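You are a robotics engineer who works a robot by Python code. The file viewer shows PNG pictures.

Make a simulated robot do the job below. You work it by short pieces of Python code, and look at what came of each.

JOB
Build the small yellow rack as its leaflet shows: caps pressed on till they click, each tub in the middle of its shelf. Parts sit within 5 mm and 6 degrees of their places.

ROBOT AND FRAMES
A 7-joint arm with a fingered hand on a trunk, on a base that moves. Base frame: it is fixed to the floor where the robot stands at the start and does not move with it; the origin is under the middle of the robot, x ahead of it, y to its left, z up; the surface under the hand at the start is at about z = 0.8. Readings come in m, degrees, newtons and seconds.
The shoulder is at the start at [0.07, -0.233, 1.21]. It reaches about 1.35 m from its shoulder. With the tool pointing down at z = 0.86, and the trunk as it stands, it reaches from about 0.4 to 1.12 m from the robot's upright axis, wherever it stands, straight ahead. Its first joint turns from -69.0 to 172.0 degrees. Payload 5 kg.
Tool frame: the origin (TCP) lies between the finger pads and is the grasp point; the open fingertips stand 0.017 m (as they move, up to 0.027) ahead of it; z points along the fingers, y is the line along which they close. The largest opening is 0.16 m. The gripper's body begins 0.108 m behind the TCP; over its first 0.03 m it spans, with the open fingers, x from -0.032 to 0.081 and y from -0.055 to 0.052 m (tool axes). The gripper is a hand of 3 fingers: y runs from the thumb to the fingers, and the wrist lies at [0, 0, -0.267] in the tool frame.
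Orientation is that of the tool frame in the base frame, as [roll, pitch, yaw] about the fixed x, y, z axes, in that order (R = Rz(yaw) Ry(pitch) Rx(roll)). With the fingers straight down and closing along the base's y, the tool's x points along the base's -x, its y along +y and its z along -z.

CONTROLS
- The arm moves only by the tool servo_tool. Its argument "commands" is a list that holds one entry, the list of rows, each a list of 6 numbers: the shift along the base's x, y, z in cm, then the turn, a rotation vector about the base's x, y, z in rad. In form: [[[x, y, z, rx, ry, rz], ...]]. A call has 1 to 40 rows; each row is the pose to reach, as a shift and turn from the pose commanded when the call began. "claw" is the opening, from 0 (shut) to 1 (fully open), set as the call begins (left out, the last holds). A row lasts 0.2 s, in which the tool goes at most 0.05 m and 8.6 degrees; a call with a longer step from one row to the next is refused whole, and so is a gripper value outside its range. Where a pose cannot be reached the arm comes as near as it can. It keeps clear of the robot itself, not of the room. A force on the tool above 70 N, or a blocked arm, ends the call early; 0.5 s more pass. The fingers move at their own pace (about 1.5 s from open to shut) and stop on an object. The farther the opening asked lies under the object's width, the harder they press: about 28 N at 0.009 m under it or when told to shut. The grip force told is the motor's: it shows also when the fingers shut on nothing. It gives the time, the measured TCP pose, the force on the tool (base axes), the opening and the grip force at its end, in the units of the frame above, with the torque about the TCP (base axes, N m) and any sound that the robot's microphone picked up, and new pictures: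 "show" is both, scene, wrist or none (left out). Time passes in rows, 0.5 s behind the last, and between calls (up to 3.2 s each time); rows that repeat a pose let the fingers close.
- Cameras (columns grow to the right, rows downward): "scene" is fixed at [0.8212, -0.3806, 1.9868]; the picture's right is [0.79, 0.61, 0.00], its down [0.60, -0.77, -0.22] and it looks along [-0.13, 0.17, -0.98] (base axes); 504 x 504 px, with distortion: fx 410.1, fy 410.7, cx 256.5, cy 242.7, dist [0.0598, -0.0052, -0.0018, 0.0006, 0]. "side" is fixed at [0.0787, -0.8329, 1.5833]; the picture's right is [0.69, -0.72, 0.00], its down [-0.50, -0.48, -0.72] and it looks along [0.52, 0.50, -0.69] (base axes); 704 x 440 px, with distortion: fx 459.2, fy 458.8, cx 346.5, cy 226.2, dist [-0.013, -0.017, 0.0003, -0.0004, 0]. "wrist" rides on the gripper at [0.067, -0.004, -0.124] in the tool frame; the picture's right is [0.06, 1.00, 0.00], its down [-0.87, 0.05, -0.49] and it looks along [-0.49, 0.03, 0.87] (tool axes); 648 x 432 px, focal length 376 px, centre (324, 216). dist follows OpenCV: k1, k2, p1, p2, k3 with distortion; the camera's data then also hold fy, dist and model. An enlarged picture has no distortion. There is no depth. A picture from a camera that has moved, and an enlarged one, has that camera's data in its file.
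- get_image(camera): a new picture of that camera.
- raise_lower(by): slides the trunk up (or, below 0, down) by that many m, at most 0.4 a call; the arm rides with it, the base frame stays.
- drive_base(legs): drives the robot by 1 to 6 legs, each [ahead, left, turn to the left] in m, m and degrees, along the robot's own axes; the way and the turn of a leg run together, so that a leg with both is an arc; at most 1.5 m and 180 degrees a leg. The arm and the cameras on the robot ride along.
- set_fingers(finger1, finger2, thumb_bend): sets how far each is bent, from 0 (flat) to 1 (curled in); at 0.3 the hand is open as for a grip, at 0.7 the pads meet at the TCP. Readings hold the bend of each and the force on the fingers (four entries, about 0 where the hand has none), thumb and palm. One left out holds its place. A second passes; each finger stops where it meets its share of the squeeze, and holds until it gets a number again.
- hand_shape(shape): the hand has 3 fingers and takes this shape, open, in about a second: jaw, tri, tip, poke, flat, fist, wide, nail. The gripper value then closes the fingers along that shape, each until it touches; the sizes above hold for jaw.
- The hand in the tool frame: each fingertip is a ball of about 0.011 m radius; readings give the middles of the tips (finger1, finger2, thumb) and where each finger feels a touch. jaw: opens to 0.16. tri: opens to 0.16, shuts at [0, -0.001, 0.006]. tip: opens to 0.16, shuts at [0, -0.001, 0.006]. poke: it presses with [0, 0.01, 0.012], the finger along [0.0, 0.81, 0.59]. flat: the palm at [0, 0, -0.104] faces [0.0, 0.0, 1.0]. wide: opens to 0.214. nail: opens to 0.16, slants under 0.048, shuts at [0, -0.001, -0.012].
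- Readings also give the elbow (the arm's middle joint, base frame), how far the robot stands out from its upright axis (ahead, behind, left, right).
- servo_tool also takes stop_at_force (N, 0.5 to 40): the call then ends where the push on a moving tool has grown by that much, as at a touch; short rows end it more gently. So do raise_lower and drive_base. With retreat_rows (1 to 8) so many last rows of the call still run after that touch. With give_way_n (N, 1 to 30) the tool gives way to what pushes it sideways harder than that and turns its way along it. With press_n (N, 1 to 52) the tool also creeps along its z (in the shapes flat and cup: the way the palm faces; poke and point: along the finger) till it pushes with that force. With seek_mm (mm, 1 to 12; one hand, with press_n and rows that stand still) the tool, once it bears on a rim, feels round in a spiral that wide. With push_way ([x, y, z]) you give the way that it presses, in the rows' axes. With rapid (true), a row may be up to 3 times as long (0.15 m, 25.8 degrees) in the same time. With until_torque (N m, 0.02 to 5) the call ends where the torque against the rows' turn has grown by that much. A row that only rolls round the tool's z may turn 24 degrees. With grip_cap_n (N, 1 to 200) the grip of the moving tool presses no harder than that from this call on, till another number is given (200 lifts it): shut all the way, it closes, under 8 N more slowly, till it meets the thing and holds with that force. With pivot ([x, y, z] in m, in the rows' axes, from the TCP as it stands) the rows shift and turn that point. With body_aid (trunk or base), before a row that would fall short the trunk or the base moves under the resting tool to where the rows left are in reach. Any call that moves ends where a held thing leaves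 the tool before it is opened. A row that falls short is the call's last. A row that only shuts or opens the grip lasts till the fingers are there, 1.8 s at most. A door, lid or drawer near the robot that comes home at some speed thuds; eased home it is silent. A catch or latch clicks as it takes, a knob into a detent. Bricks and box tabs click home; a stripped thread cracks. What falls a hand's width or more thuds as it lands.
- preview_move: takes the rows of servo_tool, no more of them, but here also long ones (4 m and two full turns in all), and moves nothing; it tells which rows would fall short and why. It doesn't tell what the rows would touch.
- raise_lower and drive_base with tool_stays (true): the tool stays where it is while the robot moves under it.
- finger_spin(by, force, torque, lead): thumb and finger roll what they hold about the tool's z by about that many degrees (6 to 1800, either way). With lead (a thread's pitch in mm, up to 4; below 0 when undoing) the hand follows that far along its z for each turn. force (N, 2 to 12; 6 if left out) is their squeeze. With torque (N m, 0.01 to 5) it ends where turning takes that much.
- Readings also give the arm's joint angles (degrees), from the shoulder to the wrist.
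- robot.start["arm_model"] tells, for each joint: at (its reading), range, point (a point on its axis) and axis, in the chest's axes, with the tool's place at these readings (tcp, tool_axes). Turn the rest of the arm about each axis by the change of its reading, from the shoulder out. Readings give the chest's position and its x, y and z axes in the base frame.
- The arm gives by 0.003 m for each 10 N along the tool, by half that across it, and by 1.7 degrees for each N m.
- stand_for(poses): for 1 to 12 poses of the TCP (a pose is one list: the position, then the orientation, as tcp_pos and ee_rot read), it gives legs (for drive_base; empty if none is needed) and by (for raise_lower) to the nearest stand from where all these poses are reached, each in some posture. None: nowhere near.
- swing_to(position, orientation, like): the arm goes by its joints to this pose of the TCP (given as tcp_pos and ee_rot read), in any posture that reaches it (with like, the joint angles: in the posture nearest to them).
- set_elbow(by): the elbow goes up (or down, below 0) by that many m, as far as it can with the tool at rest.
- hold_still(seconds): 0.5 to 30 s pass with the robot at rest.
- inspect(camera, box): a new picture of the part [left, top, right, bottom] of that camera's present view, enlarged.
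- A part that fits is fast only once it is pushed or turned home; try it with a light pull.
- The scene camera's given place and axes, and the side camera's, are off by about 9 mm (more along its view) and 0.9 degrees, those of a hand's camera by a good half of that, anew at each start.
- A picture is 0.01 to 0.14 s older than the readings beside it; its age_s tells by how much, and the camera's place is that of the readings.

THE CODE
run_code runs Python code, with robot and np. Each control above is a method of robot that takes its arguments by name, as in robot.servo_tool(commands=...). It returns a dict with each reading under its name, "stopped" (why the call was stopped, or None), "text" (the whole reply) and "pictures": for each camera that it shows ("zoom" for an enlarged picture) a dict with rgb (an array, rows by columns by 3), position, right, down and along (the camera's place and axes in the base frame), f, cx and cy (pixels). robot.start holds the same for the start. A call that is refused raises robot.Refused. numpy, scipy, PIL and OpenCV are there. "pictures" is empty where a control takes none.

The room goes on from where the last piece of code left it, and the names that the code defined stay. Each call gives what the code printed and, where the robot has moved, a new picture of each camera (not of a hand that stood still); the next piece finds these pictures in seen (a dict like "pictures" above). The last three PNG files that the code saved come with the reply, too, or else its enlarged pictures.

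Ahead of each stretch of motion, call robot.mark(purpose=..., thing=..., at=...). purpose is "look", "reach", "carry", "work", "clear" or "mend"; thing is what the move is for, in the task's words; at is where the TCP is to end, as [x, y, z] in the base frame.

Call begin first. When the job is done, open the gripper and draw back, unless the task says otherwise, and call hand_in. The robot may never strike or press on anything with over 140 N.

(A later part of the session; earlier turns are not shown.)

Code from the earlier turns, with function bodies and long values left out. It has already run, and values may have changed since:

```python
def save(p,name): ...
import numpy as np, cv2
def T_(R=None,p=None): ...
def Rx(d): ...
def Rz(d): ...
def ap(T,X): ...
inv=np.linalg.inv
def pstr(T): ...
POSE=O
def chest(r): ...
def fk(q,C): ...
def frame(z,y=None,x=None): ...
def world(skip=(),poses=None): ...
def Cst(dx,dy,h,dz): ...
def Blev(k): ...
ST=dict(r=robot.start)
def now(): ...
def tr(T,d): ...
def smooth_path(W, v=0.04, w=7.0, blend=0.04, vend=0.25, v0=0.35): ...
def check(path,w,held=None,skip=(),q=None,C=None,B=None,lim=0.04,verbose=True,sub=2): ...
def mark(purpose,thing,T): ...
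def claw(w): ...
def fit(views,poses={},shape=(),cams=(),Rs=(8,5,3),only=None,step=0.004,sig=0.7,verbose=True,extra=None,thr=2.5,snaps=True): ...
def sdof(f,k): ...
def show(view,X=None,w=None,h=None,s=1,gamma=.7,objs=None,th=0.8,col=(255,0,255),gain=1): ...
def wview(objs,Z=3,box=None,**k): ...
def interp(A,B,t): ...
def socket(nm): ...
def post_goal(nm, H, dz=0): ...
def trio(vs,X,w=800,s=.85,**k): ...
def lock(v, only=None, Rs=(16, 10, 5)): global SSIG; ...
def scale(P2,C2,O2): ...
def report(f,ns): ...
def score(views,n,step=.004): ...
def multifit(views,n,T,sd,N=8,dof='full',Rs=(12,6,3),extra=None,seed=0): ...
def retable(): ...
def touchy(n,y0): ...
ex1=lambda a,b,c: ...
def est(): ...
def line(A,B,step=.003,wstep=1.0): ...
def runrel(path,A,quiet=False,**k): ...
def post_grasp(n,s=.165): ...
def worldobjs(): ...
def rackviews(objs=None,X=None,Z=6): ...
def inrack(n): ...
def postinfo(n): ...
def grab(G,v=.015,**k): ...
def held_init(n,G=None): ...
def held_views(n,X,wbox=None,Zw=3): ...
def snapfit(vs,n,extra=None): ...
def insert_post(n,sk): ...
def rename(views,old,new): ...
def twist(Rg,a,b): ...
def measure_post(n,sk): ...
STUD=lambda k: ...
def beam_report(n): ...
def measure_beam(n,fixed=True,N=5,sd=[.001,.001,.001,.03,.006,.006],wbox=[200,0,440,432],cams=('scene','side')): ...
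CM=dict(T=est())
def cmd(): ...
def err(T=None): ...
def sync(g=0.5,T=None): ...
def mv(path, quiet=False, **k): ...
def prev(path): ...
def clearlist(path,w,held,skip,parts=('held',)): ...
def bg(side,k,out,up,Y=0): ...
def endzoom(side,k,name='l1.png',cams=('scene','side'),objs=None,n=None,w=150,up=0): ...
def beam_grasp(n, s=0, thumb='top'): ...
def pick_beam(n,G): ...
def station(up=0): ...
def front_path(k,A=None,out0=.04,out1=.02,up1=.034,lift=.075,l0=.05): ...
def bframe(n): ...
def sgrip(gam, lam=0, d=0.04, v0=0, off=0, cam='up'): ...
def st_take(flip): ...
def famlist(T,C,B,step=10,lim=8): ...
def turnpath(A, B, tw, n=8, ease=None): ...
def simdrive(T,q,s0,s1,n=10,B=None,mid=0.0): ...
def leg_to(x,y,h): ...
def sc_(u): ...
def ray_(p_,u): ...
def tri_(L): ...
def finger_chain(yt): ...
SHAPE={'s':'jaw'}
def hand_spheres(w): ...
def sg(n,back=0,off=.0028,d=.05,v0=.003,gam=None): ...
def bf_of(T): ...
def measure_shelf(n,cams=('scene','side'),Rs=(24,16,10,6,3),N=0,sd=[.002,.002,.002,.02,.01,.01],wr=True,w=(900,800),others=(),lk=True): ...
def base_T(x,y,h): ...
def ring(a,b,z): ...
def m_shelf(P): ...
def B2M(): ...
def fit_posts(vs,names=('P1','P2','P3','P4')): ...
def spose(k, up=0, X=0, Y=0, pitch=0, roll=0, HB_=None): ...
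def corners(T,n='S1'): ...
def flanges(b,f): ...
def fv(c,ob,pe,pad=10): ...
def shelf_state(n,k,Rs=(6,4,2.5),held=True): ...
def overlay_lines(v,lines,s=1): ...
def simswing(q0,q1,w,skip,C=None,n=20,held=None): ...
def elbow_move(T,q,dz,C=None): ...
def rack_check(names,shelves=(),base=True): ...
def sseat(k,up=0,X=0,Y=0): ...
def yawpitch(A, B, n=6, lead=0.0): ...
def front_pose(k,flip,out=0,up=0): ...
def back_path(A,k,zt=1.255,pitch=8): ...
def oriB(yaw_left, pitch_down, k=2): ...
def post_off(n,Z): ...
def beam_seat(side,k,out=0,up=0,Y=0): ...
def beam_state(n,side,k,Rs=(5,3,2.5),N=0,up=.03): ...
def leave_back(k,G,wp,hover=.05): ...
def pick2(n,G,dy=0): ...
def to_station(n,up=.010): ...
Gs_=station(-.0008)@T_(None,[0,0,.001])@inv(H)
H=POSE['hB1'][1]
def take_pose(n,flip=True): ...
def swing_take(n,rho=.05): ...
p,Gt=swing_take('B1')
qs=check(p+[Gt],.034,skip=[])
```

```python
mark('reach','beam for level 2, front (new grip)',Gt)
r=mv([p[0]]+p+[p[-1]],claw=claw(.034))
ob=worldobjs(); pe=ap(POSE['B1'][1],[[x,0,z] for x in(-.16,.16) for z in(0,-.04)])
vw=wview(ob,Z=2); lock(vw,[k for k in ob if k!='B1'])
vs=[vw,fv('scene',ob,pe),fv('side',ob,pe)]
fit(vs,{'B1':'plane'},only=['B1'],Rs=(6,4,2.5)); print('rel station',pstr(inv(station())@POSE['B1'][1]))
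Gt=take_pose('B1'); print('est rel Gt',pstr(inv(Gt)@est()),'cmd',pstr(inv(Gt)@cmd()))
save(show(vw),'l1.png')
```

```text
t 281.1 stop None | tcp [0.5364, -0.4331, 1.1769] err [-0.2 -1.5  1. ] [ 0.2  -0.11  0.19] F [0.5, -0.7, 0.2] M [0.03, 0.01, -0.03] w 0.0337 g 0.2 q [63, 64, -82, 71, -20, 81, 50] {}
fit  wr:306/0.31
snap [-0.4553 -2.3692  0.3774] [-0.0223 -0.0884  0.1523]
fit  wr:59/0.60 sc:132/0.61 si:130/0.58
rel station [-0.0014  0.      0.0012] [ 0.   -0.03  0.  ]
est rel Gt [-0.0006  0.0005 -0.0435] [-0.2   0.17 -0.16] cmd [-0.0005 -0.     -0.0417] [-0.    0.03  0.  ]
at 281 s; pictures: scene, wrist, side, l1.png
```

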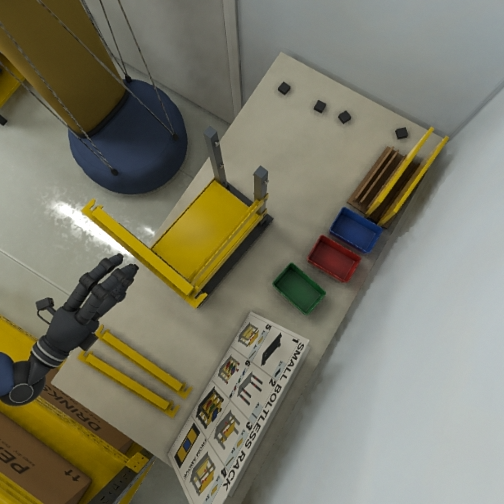

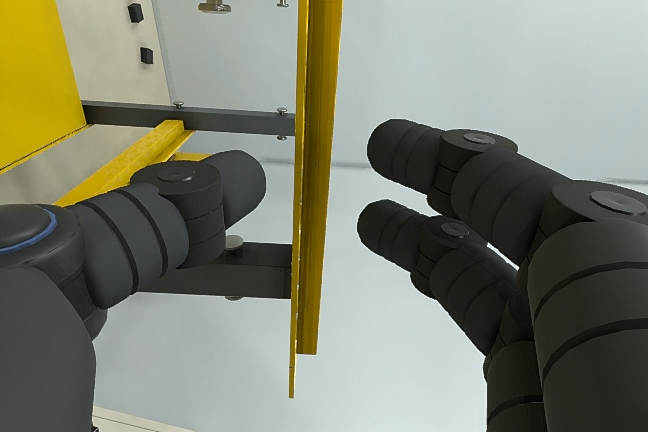

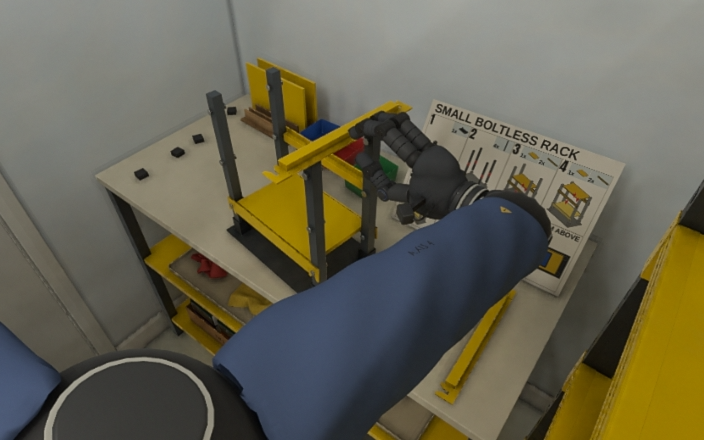

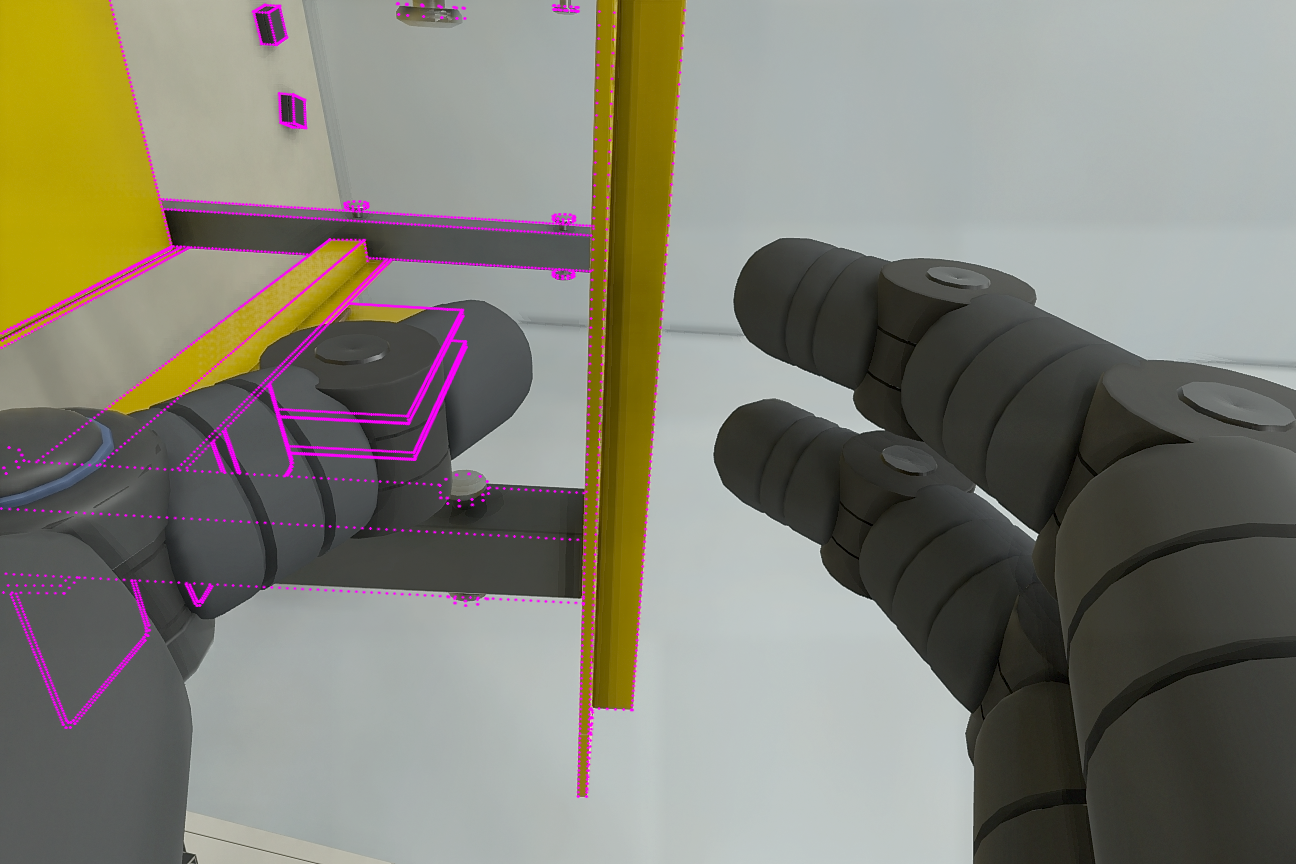

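```python
p=smooth_path([cmd(),Gt],v=.012,vend=.12)
r=mv(p+[p[-1]],claw=claw(.034)); e=inv(Gt)@now(); print(pstr(e))
if abs(e[2,3])<.0045 and abs(e[1,3])<.003 and not r['stopped']:
    r=mv([cmd()]*5,claw=0); print(r['finger forces'])
    H=held_init('B1',now())
    vs=measure_beam('B1',N=3); H=POSE['hB1'][1]; print(pstr(H))
    W=front_path(2); p=smooth_path(W,v=.04,w=6.5,blend=.025)
    qs=check(p,.015,held=('beam',H),skip=['B1']); print(qs[::3].round())
    clearlist(p,.015,('beam',H),['B1'],parts=('held','tip','finger','cam','palm'))
    prev(p)
```

```text
t 282.6 stop None | tcp [0.5369, -0.3911, 1.1746] err [-0.4 -1.2 -1.3] [ 0.2  -0.11  0.22] F [0.1, 0.2, -0.2] M [0.01, 0.01, 0.01] w 0.0337 g 0.0 q [61, 64, -78, 75, -20, 76, 51] {}
[ 0.0004 -0.0013 -0.0012] [-0.2   0.22 -0.1 ]
t 285.0 stop None | tcp [0.5372, -0.3909, 1.1749] err [-0.1 -1.  -1. ] [ 0.2  -0.01  0.12] F [-0.4, 0.9, 0.2] M [0.02, 0.05, 0.01] w 0.0114 g 27.9 q [61, 63, -78, 75, -20, 76, 51] {'mean force': [-0.02, -0.03, 0.15], 'touch': [[0.0147, 0.0095, 0.0064], [-0.0153, 0.009, 0.0061], [0.0, -0.0075, 0.0038]]}
[14.0, 11.7, 0.0, 0.0, 25.7, 0.0]
fit  wr:49/1.03 sc:113/0.32 si:122/0.37
hB1 scores [196, 195, 195] [ 0.0006 -0.0063 -0.0126] [179.09   0.23 179.9 ] [0.08 0.08 0.07 0.31 0.04 0.04]
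fit  wr:49/0.92 sc:113/0.32 si:122/0.36
ledge face centre in tool [0.5 8.2 7.2] axes [[-1.0, 0.002, -0.004], [0.002, 1.0, 0.015], [0.004, 0.015, -1.0]]
true-tcp [ 0.4 -0.2  0.2]
[ 0.0005 -0.0063 -0.0129] [179.12   0.24 179.89]
rows 27 ikbad [] margin 1 q7 52.0 160.0 qend [  97.   43. -112.  108.  -72.   -1.  156.] {'fore': '77mm sidecam@13', 'elbow': '61mm sidecam@13', 'finger': '40mm P1@6', 'held': '10mm P2@26'}
[[  62.   64.  -78.   75.  -21.   76.   52.]
 [  61.   72.  -72.   91.  -23.   55.   58.]
 [  63.   78.  -70.  106.  -27.   29.   66.]
 [  67.   78.  -69.  118.  -39.    5.   79.]
 [  75.   71.  -69.  123.  -60.  -11.  102.]
 [  85.   60.  -75.  123.  -81.  -13.  128.]
 [ 104.   51.  -97.  119.  -83.   -1.  149.]
 [ 107.   45. -107.  114.  -81.    9.  160.]
 [ 100.   44. -112.  111.  -73.    1.  159.]]
0:held/P1 21  1:finger/P1 49  2:finger/P1 45  3:finger/P1 43  4:finger/P1 42  5:finger/P1 40  6:finger/P1 40  7:finger/P1 41  8:finger/P1 43  9:finger/P1 46  10:finger/P1 50  11:finger/P1 57  12:held/P3 63  13:held/P1 65  14:held/P1 60  15:held/P1 54  16:held/P1 46  17:held/P1 43  18:held/P1 41  19:held/P1 43  20:held/P1 51  21:held/P2 34  22:held/P2s2 24  23:held/P1s2 25  24:held/P2 25  25:held/P2 15  26:held/P2 10
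preview: every row is in reach
at 285 s; pictures: scene, wrist, side, l1.png
```

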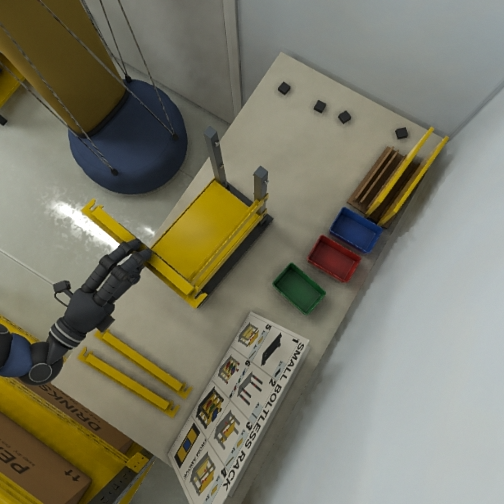

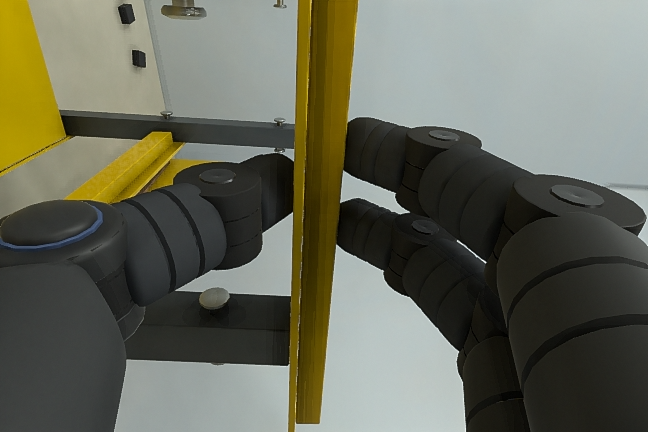

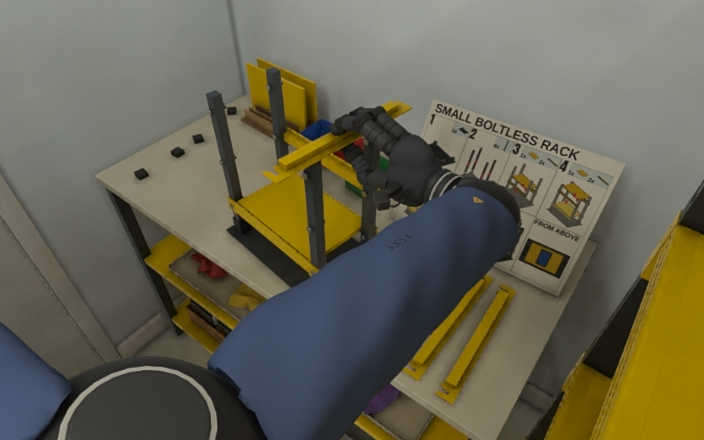

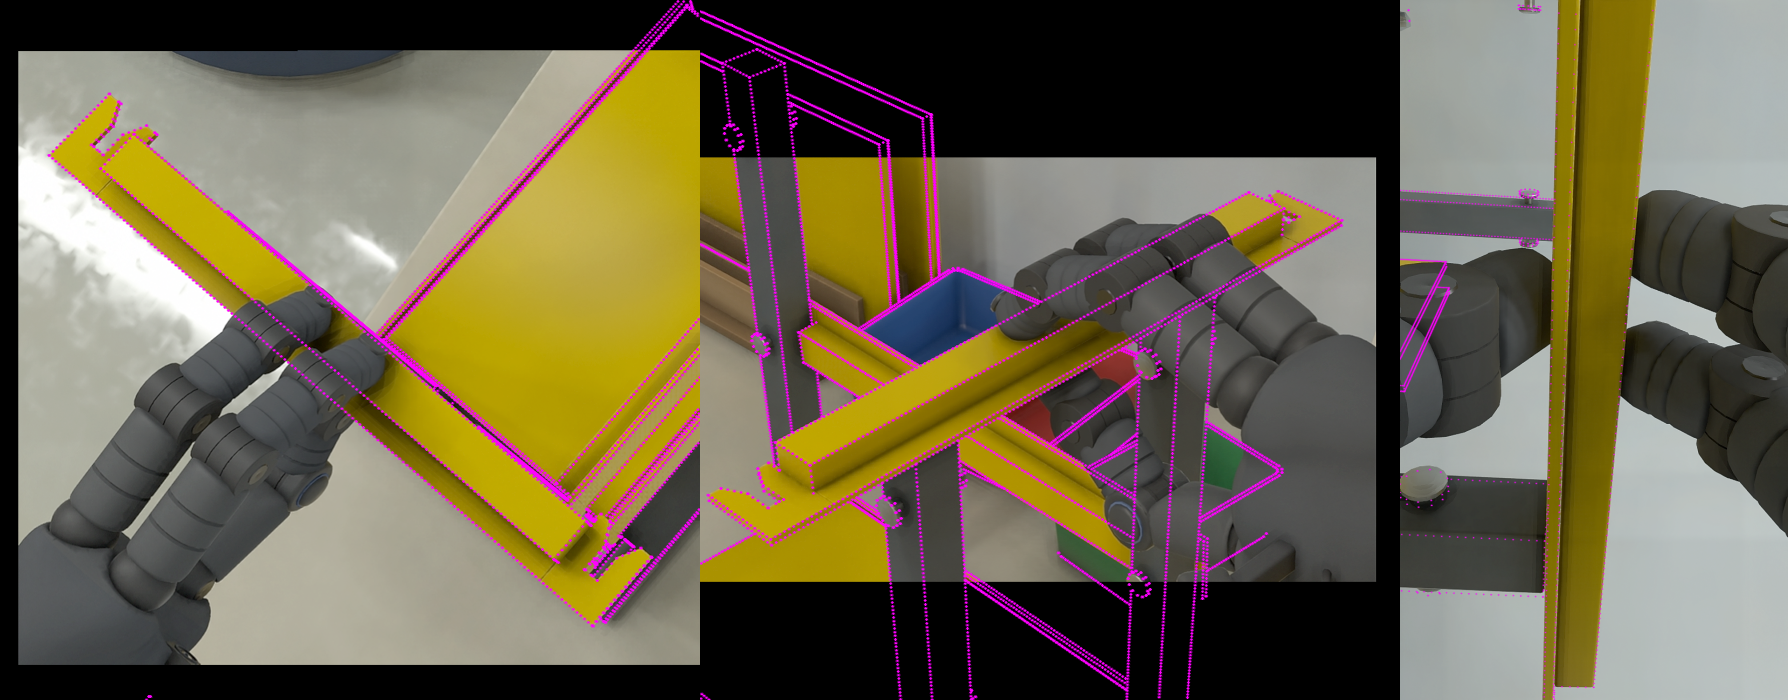

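```python
mark('carry','beam for level 2, front',bg('front',2,0,0))
r=mv(p+[p[-1]]*2); print(r['finger forces'],r.get('touch'))
vs=beam_state('B1','front',2,N=4)
fit_posts(vs[:2]); print('rel seat',pstr(inv(beam_seat('front',2))@est()@POSE['hB1'][1]))
```

```text
t 291.0 stop None | tcp [0.4435, -0.2429, 1.0536] err [-1.7 -0.8 -0.1] [-0.14 -0.12  0.19] F [-0.4, -0.5, -1.1] M [0.02, 0.01, 0.01] w 0.0111 g 27.7 q [100, 42, -117, 109, -68, 0, 157] {'mean force': [0.48, 0.07, -1.47], 'touch': [[0.015, 0.009, 0.006], [-0.015, 0.0088, 0.0056], [-0.0002, -0.0076, 0.0054]]}
[13.4, 12.7, 0.0, 0.0, 26.0, 0.0] [[0.015, 0.009, 0.006], [-0.015, 0.0088, 0.0056], [-0.0002, -0.0076, 0.0054]]
fit  wr:128/0.30
snap [ 0.9929 -1.3255 -0.8376] [-0.0041  0.1539 -0.3398]
fit  sc:97/0.31 si:122/0.49 wr:22/0.76
hB1 scores [168, 168, 168, 109] [ 0.0013 -0.0071 -0.013 ] [177.22   0.55 179.06] [0.13 0.08 0.13 0.3  0.08 0.03]
fit  sc:97/0.33 si:122/0.53 wr:50/0.88
in hand [ 0.0001 -0.0061 -0.0122] [177.17   0.56 179.38] est-cmd [-1.4 -0.9 -0.5]
rel seat [ 0.0014 -0.0212  0.0328] [-1.86 -0.47  0.65]
fit  sc:256/0.57 si:129/0.64
P1 offset at Z= {110: [-0.2, 0.1], 230: [-0.5, 0.3], 367: [-0.9, 0.5]}
P2 offset at Z= {110: [-0.3, 0.3], 230: [-0.8, 0.2], 367: [-1.4, 0.2]}
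P3 offset at Z= {110: [0.7, -0.0], 230: [1.6, -0.1], 367: [2.7, -0.2]}
P4 offset at Z= {110: [-2.3, -2.6], 230: [-5.5, -7.0], 367: [-9.2, -12.0]}
rel seat [ 0.0016 -0.021   0.0329] [-1.86 -0.47  0.62]
at 291 s; pictures: scene, wrist, side, l1.png
```

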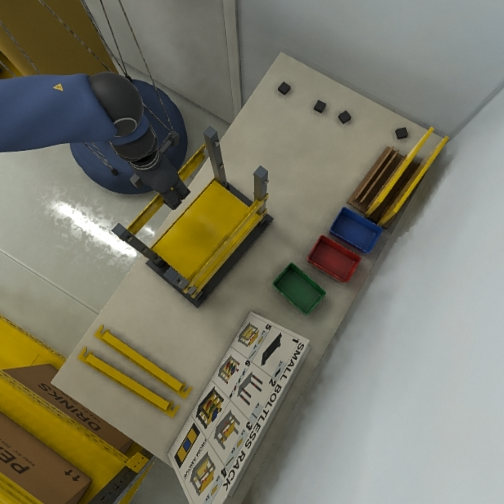

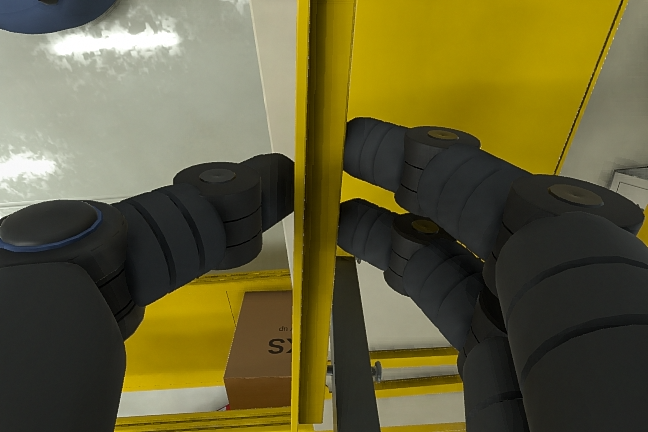

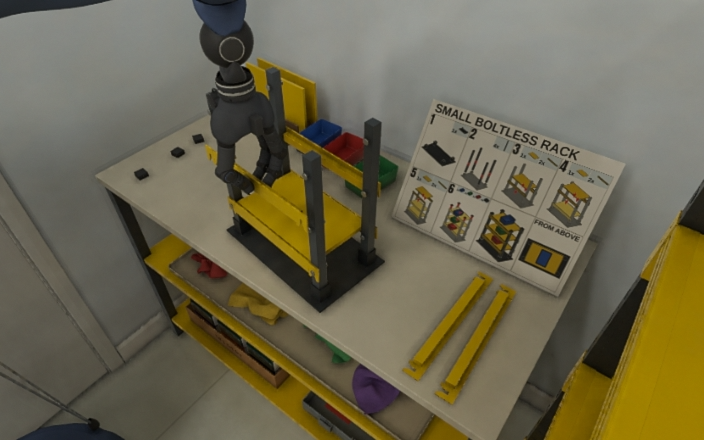

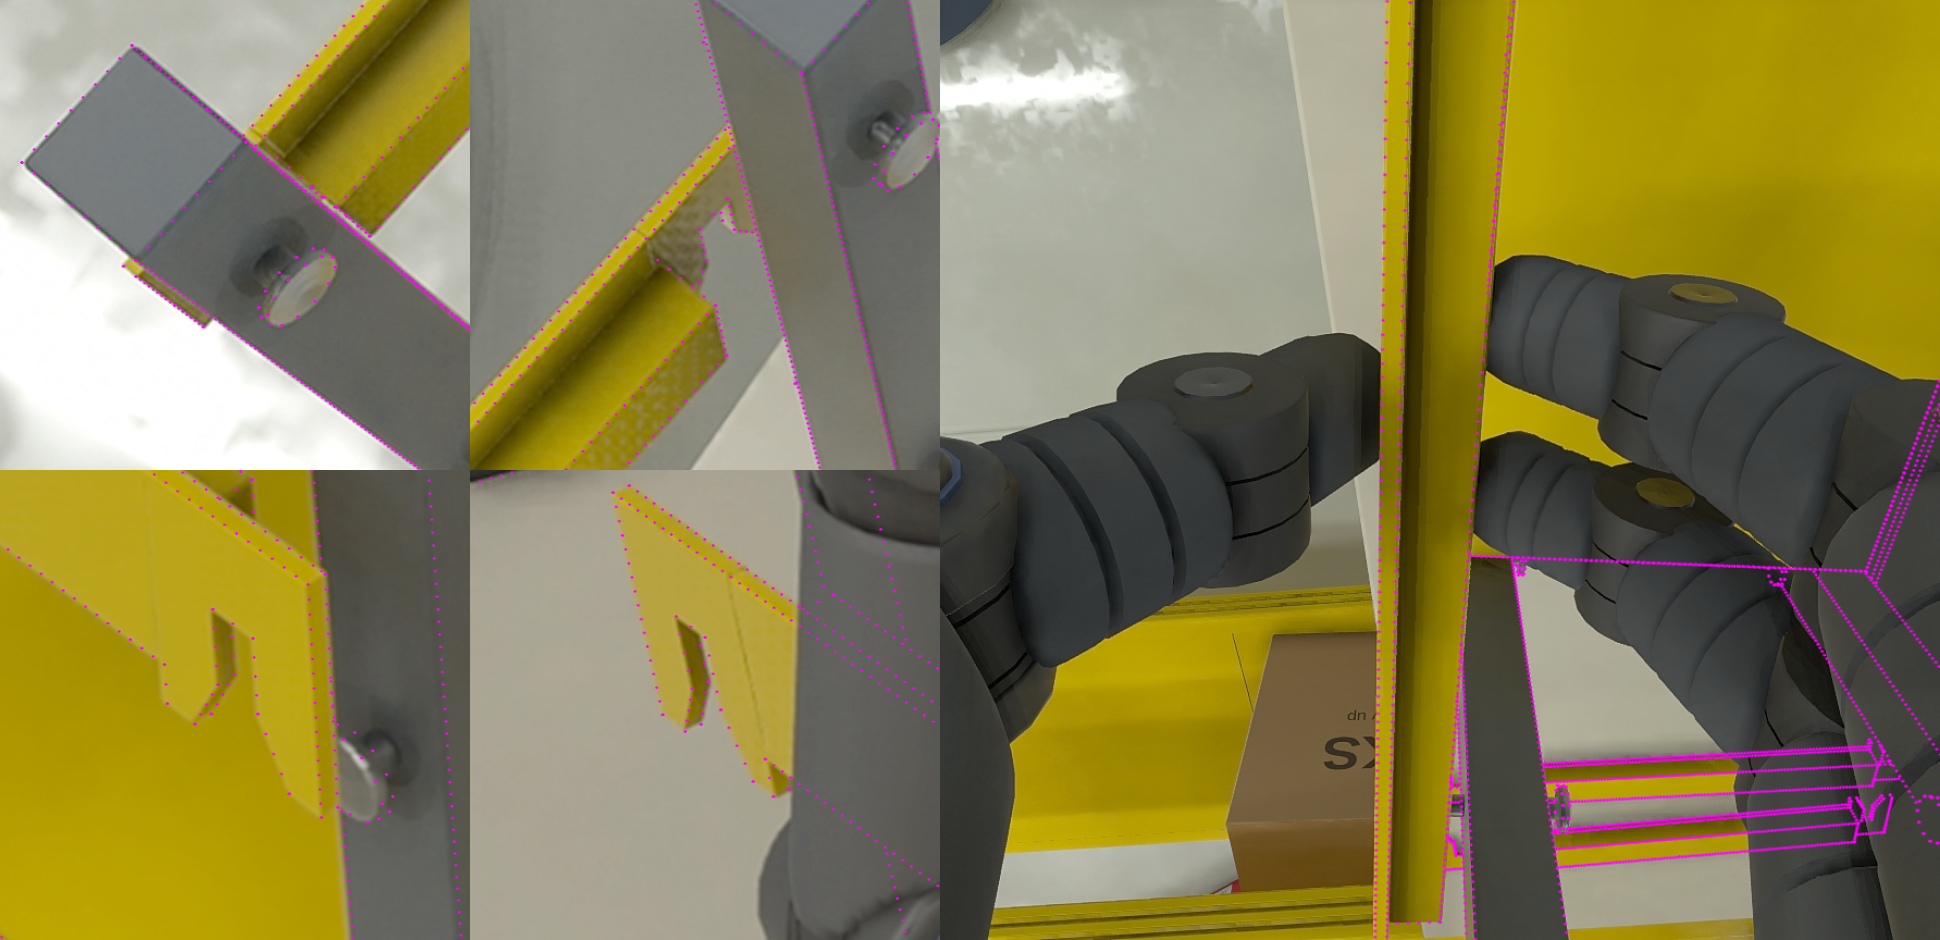

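```python
POSE['P4'][1]=socket('BL')@T_(Rz(180),[0,.0003,0])
def relto(n,T,g=1.0):
    # commanded pose that brings the held thing to T, from where the cameras see it now
    Hc=inv(cmd())@est()@POSE['h'+n][1]; return T@inv(interp(POSE['h'+n][1],Hc,g))
def relto_fn(n,g):
    Hc=interp(POSE['h'+n][1],inv(cmd())@est()@POSE['h'+n][1],g); return lambda T: T@inv(Hc)
f_=relto_fn('B1',.7)
a_=f_(beam_seat('front',2,.014,.033)); b_=f_(beam_seat('front',2,.004,.032)); c_=f_(beam_seat('front',2,0,.031))
p=line(cmd(),a_,.003)+line(a_,b_,.005)+line(b_,c_,.002)
r=mv(p+[p[-1]]*2,stop_at_force=3.5)
vs=beam_state('B1','front',2,Rs=(4,2.5))
fit_posts(vs[:2],('P1','P2')); print('rel seat',pstr(inv(beam_seat('front',2))@est()@POSE['hB1'][1]))
```

```text
t 293.4 stop None | tcp [0.4634, -0.2418, 1.0514] err [-2.8 -0.5 -0.5] [-0.19 -0.03  0.04] F [0.2, -0.6, -1.1] M [0.02, 0.03, -0.05] w 0.0111 g 28.4 q [100, 42, -116, 108, -68, -2, 157] {'mean force': [0.1, -0.2, -1.37], 'touch': [[0.015, 0.0096, 0.0068], [-0.0149, 0.0099, 0.0053], [-0.0002, -0.0072, 0.0051]]}
fit  wr:150/0.23
snap [0.4384 0.0133 0.9457] [ 0.0818 -0.0471 -0.0957]
fit  sc:87/0.36 si:116/0.56 wr:49/0.28
in hand [ 0.0011 -0.0056 -0.0136] [177.35   0.46 179.42] est-cmd [-2.  -0.7 -0.8]
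rel seat [-0.0009 -0.0007  0.032 ] [ 0.15  0.05 -0.14]
fit  sc:240/0.57 si:152/0.64
P1 offset at Z= {110: [-0.2, 0.1], 230: [-0.5, 0.2], 367: [-0.9, 0.4]}
P2 offset at Z= {110: [-0.3, 0.3], 230: [-0.8, 0.3], 367: [-1.3, 0.3]}
rel seat [-0.0011 -0.0007  0.0318] [ 0.15  0.05 -0.14]
at 293 s; pictures: scene, wrist, side, l1.png
```

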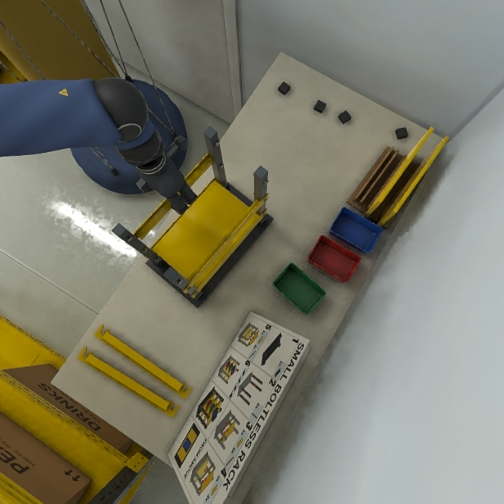

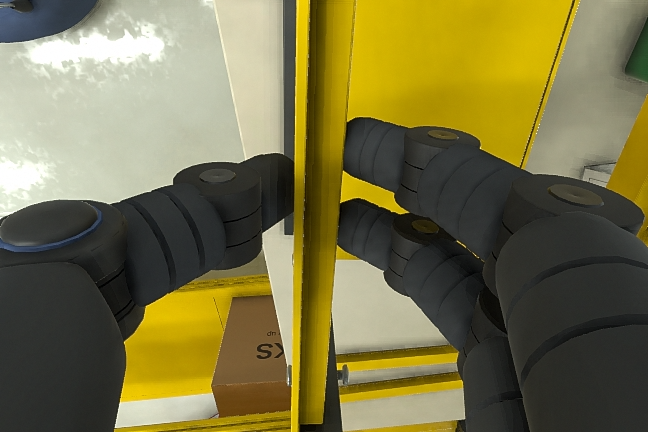

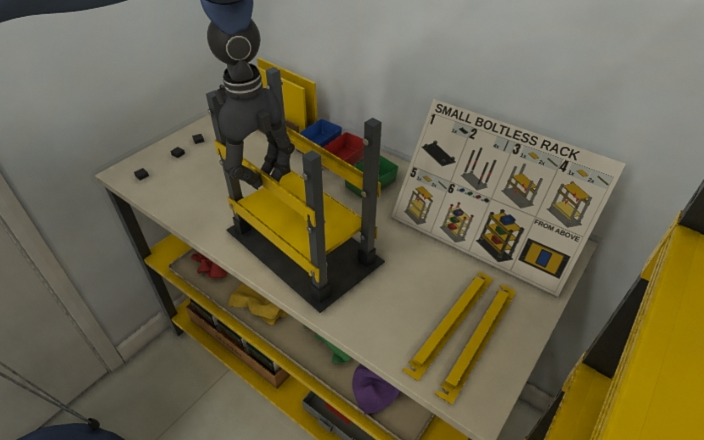

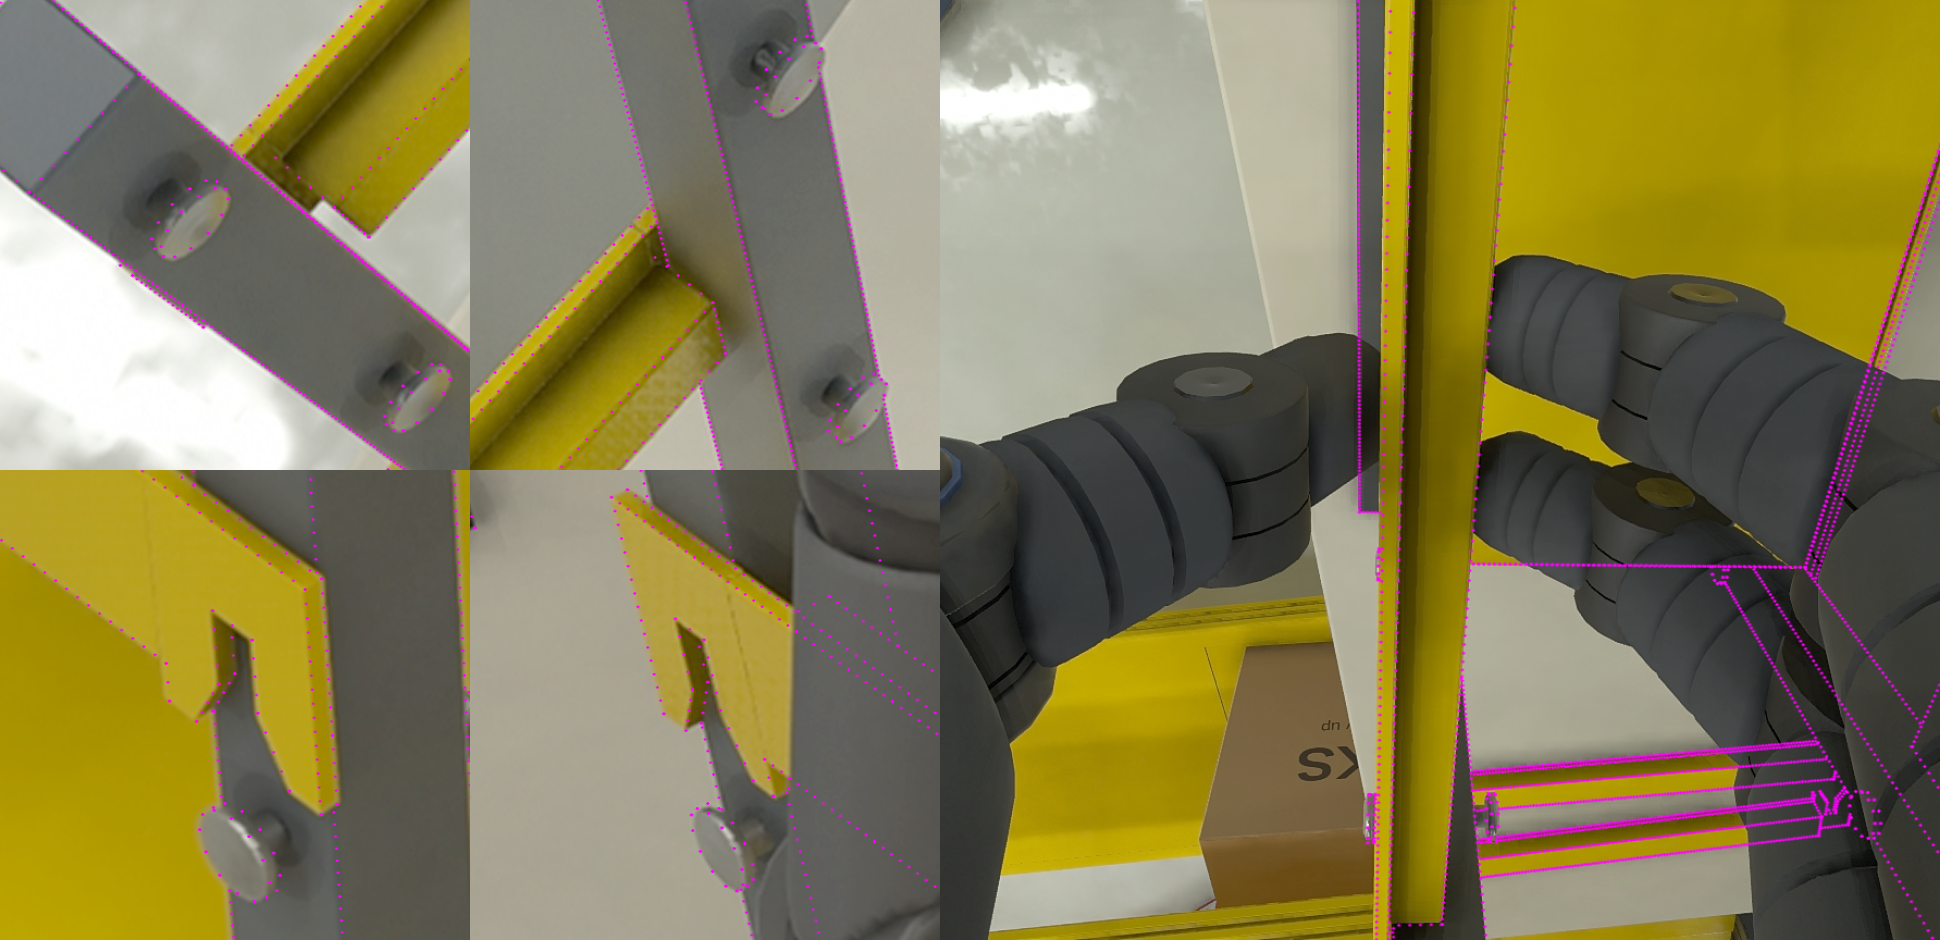

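```python
A=cmd(); Rb=POSE['base'][1][:3,:3]
a_=tr(A,Rb@[0,-.0008,-.008]); b_=tr(a_,[0,0,-.019]); c_=tr(b_,[0,0,-.0075])
p=line(A,a_,.004)+line(a_,b_,.005)+line(b_,c_,.002)
r=mv(p+[p[-1]],stop_at_force=5)
vs=beam_state('B1','front',2,Rs=(4,2.5))
```

```text
t 296.4 stop stopped in row 12: the force on the tool changed by as much as was asked; the commanded pose now lies on the row's line, as far along as the tool got | tcp [0.4672, -0.2432, 1.0202] err [ 1.  -1.1 -0. ] [-0.19 -0.03  0.14] F [-0.6, 1.2, -0.6] M [0.01, -0.01, 0.04] w 0.0111 g 28.0 q [98, 42, -117, 106, -66, -3, 156] {'touch': [[0.0152, 0.0079, 0.0056], [-0.0146, 0.0085, 0.0049], [-0.0002, -0.0069, 0.0049]]}
fit  wr:174/0.45
snap [-2.1725 -1.1307 -0.2272] [ 0.1909 -0.6461 -0.058 ]
fit  sc:85/0.36 si:101/0.63 wr:46/0.45
in hand [ 0.0008 -0.0059 -0.013 ] [177.5    0.47 179.4 ] est-cmd [ 0.6 -0.9 -0.2]
rel seat [0.0002 0.0017 0.0002] [ 0.22  0.09 -0.07]
at 296 s; pictures: scene, wrist, side, l1.png
```

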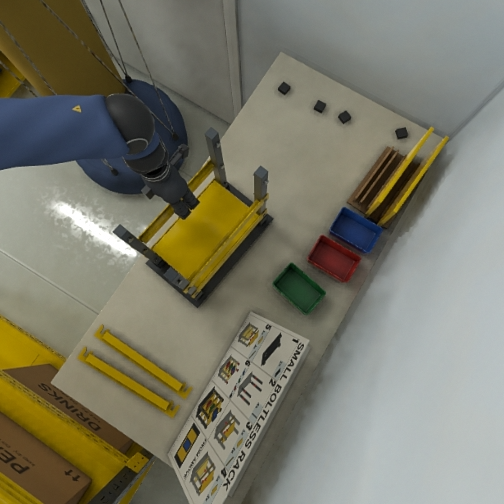

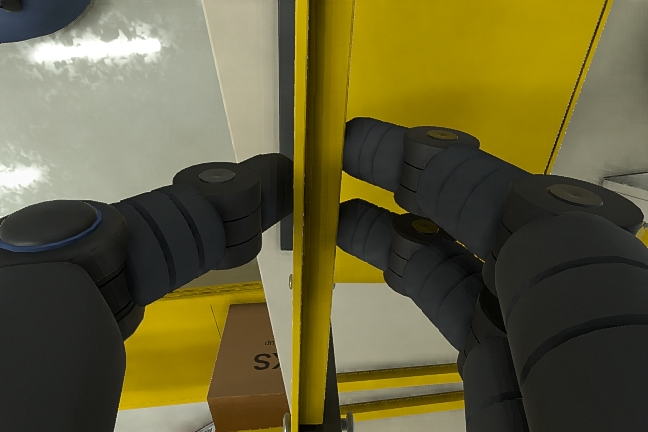

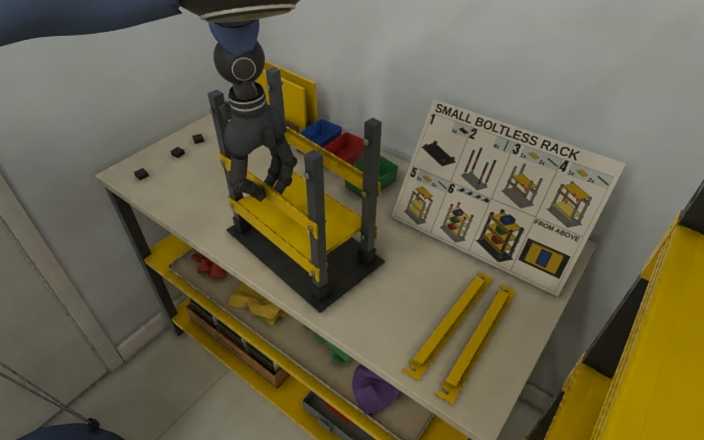

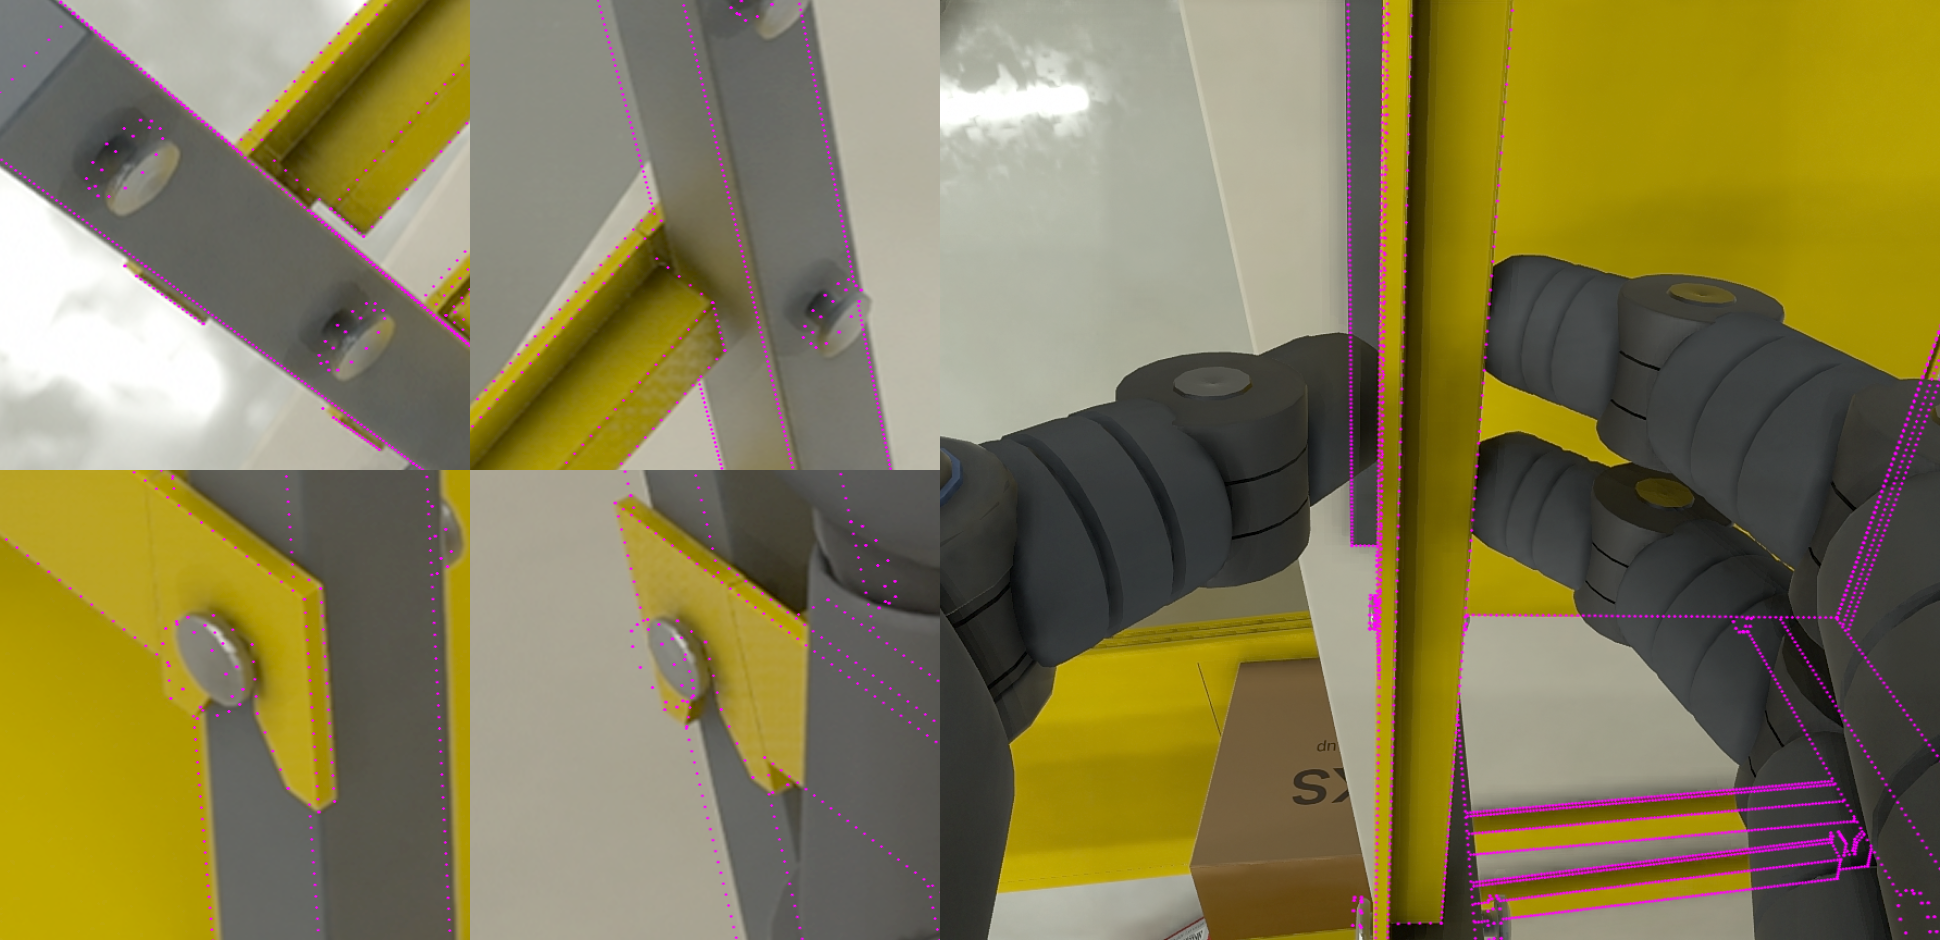

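```python
def sg(n,back=0,off=.0028,lam=11.4,d=.05,v0=.001,gam=15):
    g=np.radians(gam); return bframe(n)@sgrip(gam,lam,d-back*np.cos(g),v0+back*np.sin(g),off)
POSE['B1'][1]=beam_seat('front',2)@T_(Rx(-2.8),[0,0,0])
def to_holder(n,x=.72):
    A=cmd(); Pre=sg(n,.094,-.0022,10.5); Hi_=T_(Pre[:3,:3],[x,.03,1.24])
    U=tr(A,[0,0,1.225-A[2,3]])
    p1=[A,A]+smooth_path([A,tr(A,[0,0,.05])],v=.03,vend=.9)
    W=[p1[-1],interp(U,T_(Hi_[:3,:3],U[:3,3]),.12),T_(interp(U,Hi_,.6)[:3,:3],[.60,-.12,1.26]),Hi_]
    return p1,smooth_path(W,v=.048,w=8.3,blend=.04,v0=.7),Hi_,Pre
A0=cmd().copy(); CM['T']=tr(A0,Rb@[-.0018,0,0])
p1,p2,Hi_,Pre=to_holder('S2')
CM['T']=A0
qs=check(p1+p2,.034,skip=['B1']); print(qs[-1].round())
for st in[(.02,0,52,.3),(.02,0,45,.3),(.02,0,38,.3)]:
    q,e=simdrive(Hi_,qs[-1],(-.28,0,0,.3),st); print(st,q.round(),e)
    SHAPE['s']='flat'
    W=[Hi_,tr(sg('S2',.105,-.0022,10.5),[0,0,.09]),Pre,sg('S2',0,-.0015,10.5)]
    check(smooth_path(W),.05,skip=['S2','S3'],q=q,C=Cst(*st)); SHAPE['s']='jaw'
prev(p1+p2)
```

```text
rows 18 ikbad [] margin 9 q7 145.0 156.0 qend [ 71.  34. -74.  73. -32.  34. 145.] {'cam': '33mm P2@0'}
[ 71.  34. -74.  73. -32.  34. 145.]
(0.02, 0, 52, 0.3) [ 31. 119. -94. 133.  40.  18. 157.] 6.066867384647502e-05
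rows 14 ikbad [] margin 12 q7 157.0 163.0 qend [ 25.  78. -91.  91.  45.  19. 159.] {'wrist': '43mm leaf@9', 'finger': '25mm blue@13', 'tip': '27mm blue@11', 'palm': '38mm blue@13', 'flange': '43mm red@13', 'fore': '65mm leaf@10'}
(0.02, 0, 45, 0.3) [ 33. 113. -84. 133.  30.  16. 157.] 4.711939870621589e-05
rows 14 ikbad [] margin 12 q7 153.0 158.0 qend [ 26.  74. -81.  91.  32.  21. 153.] {'fore': '38mm P3@11', 'wrist': '45mm leaf@9', 'finger': '25mm blue@13', 'tip': '27mm blue@11', 'palm': '38mm blue@13', 'flange': '43mm red@13'}
(0.02, 0, 38, 0.3) [ 35. 105. -76. 132.  19.  14. 157.] 2.8508584234361876e-05
rows 14 ikbad [] margin 13 q7 147.0 157.0 qend [ 27.  68. -73.  90.  18.  23. 147.] {'fore': '-3mm P3@13', 'wrist': '47mm leaf@9', 'finger': '25mm blue@13', 'tip': '27mm blue@11', 'palm': '38mm blue@13', 'flange': '43mm red@13', 'elbow': '63mm P3@13'}
preview: every row is in reach
at 296 s; pictures: scene, wrist, side
```

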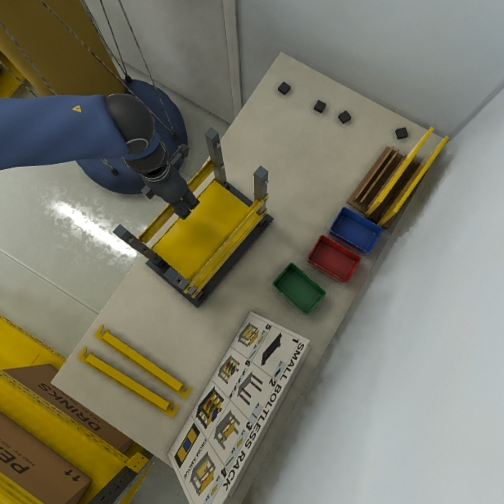

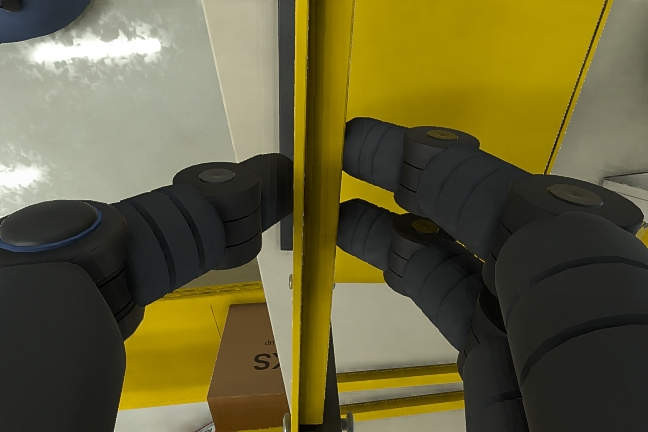

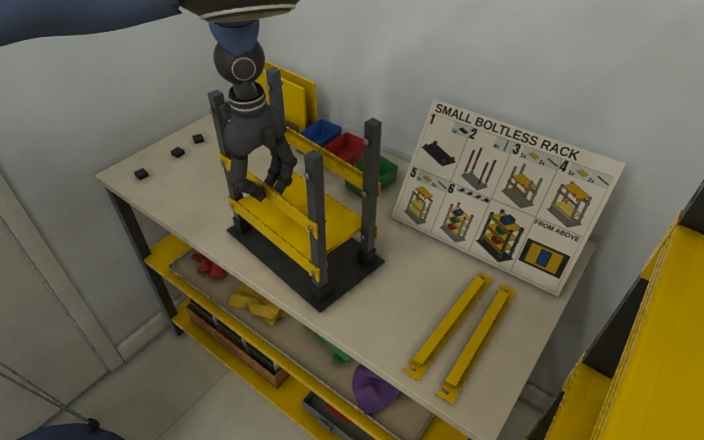

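```python
r=mv([tr(cmd(),Rb@[-.0018,0,.0003])],quiet=True)
p1,p2,Hi_,Pre=to_holder('S2',.77)
check(p1+p2,.034,skip=['B1'])
if prev(p1+p2):
    mark('clear','beam for level 2, front',p1[-1])
    r=mv(p1,claw=claw(.034))
    if not r['stopped']:
        mark('reach','shelf for level 2',sg('S2'))
        r=mv(p2); print(r['elbow'])
        q,e=simdrive(cmd(),np.array(r['joint angles']),(-.28,0,0,.3),(.02,0,52,.3),B=world(['blue','red','green']))
```

```text
rows 19 ikbad [] margin 9 q7 141.0 156.0 qend [ 74.  29. -74.  62. -35.  39. 141.] {'cam': '33mm P2@0'}
preview: every row is in reach
t 299.5 stop None | tcp [0.4648, -0.2432, 1.0706] err [ 0.4 -1.1  0.1] [-0.2  -0.13  0.04] F [0.1, 0.3, 0.1] M [-0.01, 0.01, -0.01] w 0.0338 g 0.1 q [101, 42, -115, 108, -69, -1, 157] {}
t 302.7 stop None | tcp [0.7729, 0.0322, 1.24] err [2.9 2.2 0. ] [-0.2   0.12  0.29] F [0.1, -0.5, -0.3] M [0.0, 0.0, 0.0] w 0.0336 g 0.0 q [79, 30, -87, 65, -22, 41, 152] {}
[0.2902, -0.4819, 1.4125]
[ 76.  40. -85.  73. -20.  38. 153.] [ 0.31 -0.51  1.4 ] {'fore': (137, 'P3')}
[ 74.  50. -82.  82. -19.  34. 154.] [ 0.33 -0.54  1.4 ] {'fore': (132, 'P3')}
[ 70.  59. -81.  90. -16.  31. 156.] [ 0.36 -0.57  1.41] {'fore': (129, 'P3'), 'wrist': (148, 'P3')}
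[ 67.  68. -79.  97. -13.  28. 158.] [ 0.38 -0.59  1.42] {'fore': (129, 'P3'), 'wrist': (145, 'P3')}
[ 63.  78. -79. 104.  -8.  26. 159.] [ 0.4  -0.6   1.44] {'fore': (130, 'P3'), 'wrist': (143, 'P3')}
[ 59.  87. -80. 110.  -2.  24. 161.] [ 0.42 -0.61  1.48] {'fore': (134, 'P3'), 'wrist': (142, 'P3')}
[ 56.  96. -82. 115.   5.  23. 162.] [ 0.45 -0.61  1.52] {'fore': (139, 'P3'), 'wrist': (141, 'P3')}
[ 53. 104. -87. 120.  13.  22. 162.] [ 0.48 -0.59  1.57] {'fore': (146, 'P3'), 'wrist': (141, 'P3')}
[ 52. 111. -92. 124.  20.  21. 161.] [ 0.51 -0.57  1.61] {'wrist': (141, 'P3')}
[  51.  118. -100.  128.   27.   21.  160.] [ 0.54 -0.55  1.65] {'wrist': (142, 'P3')}
at 303 s; pictures: scene, wrist, side
```

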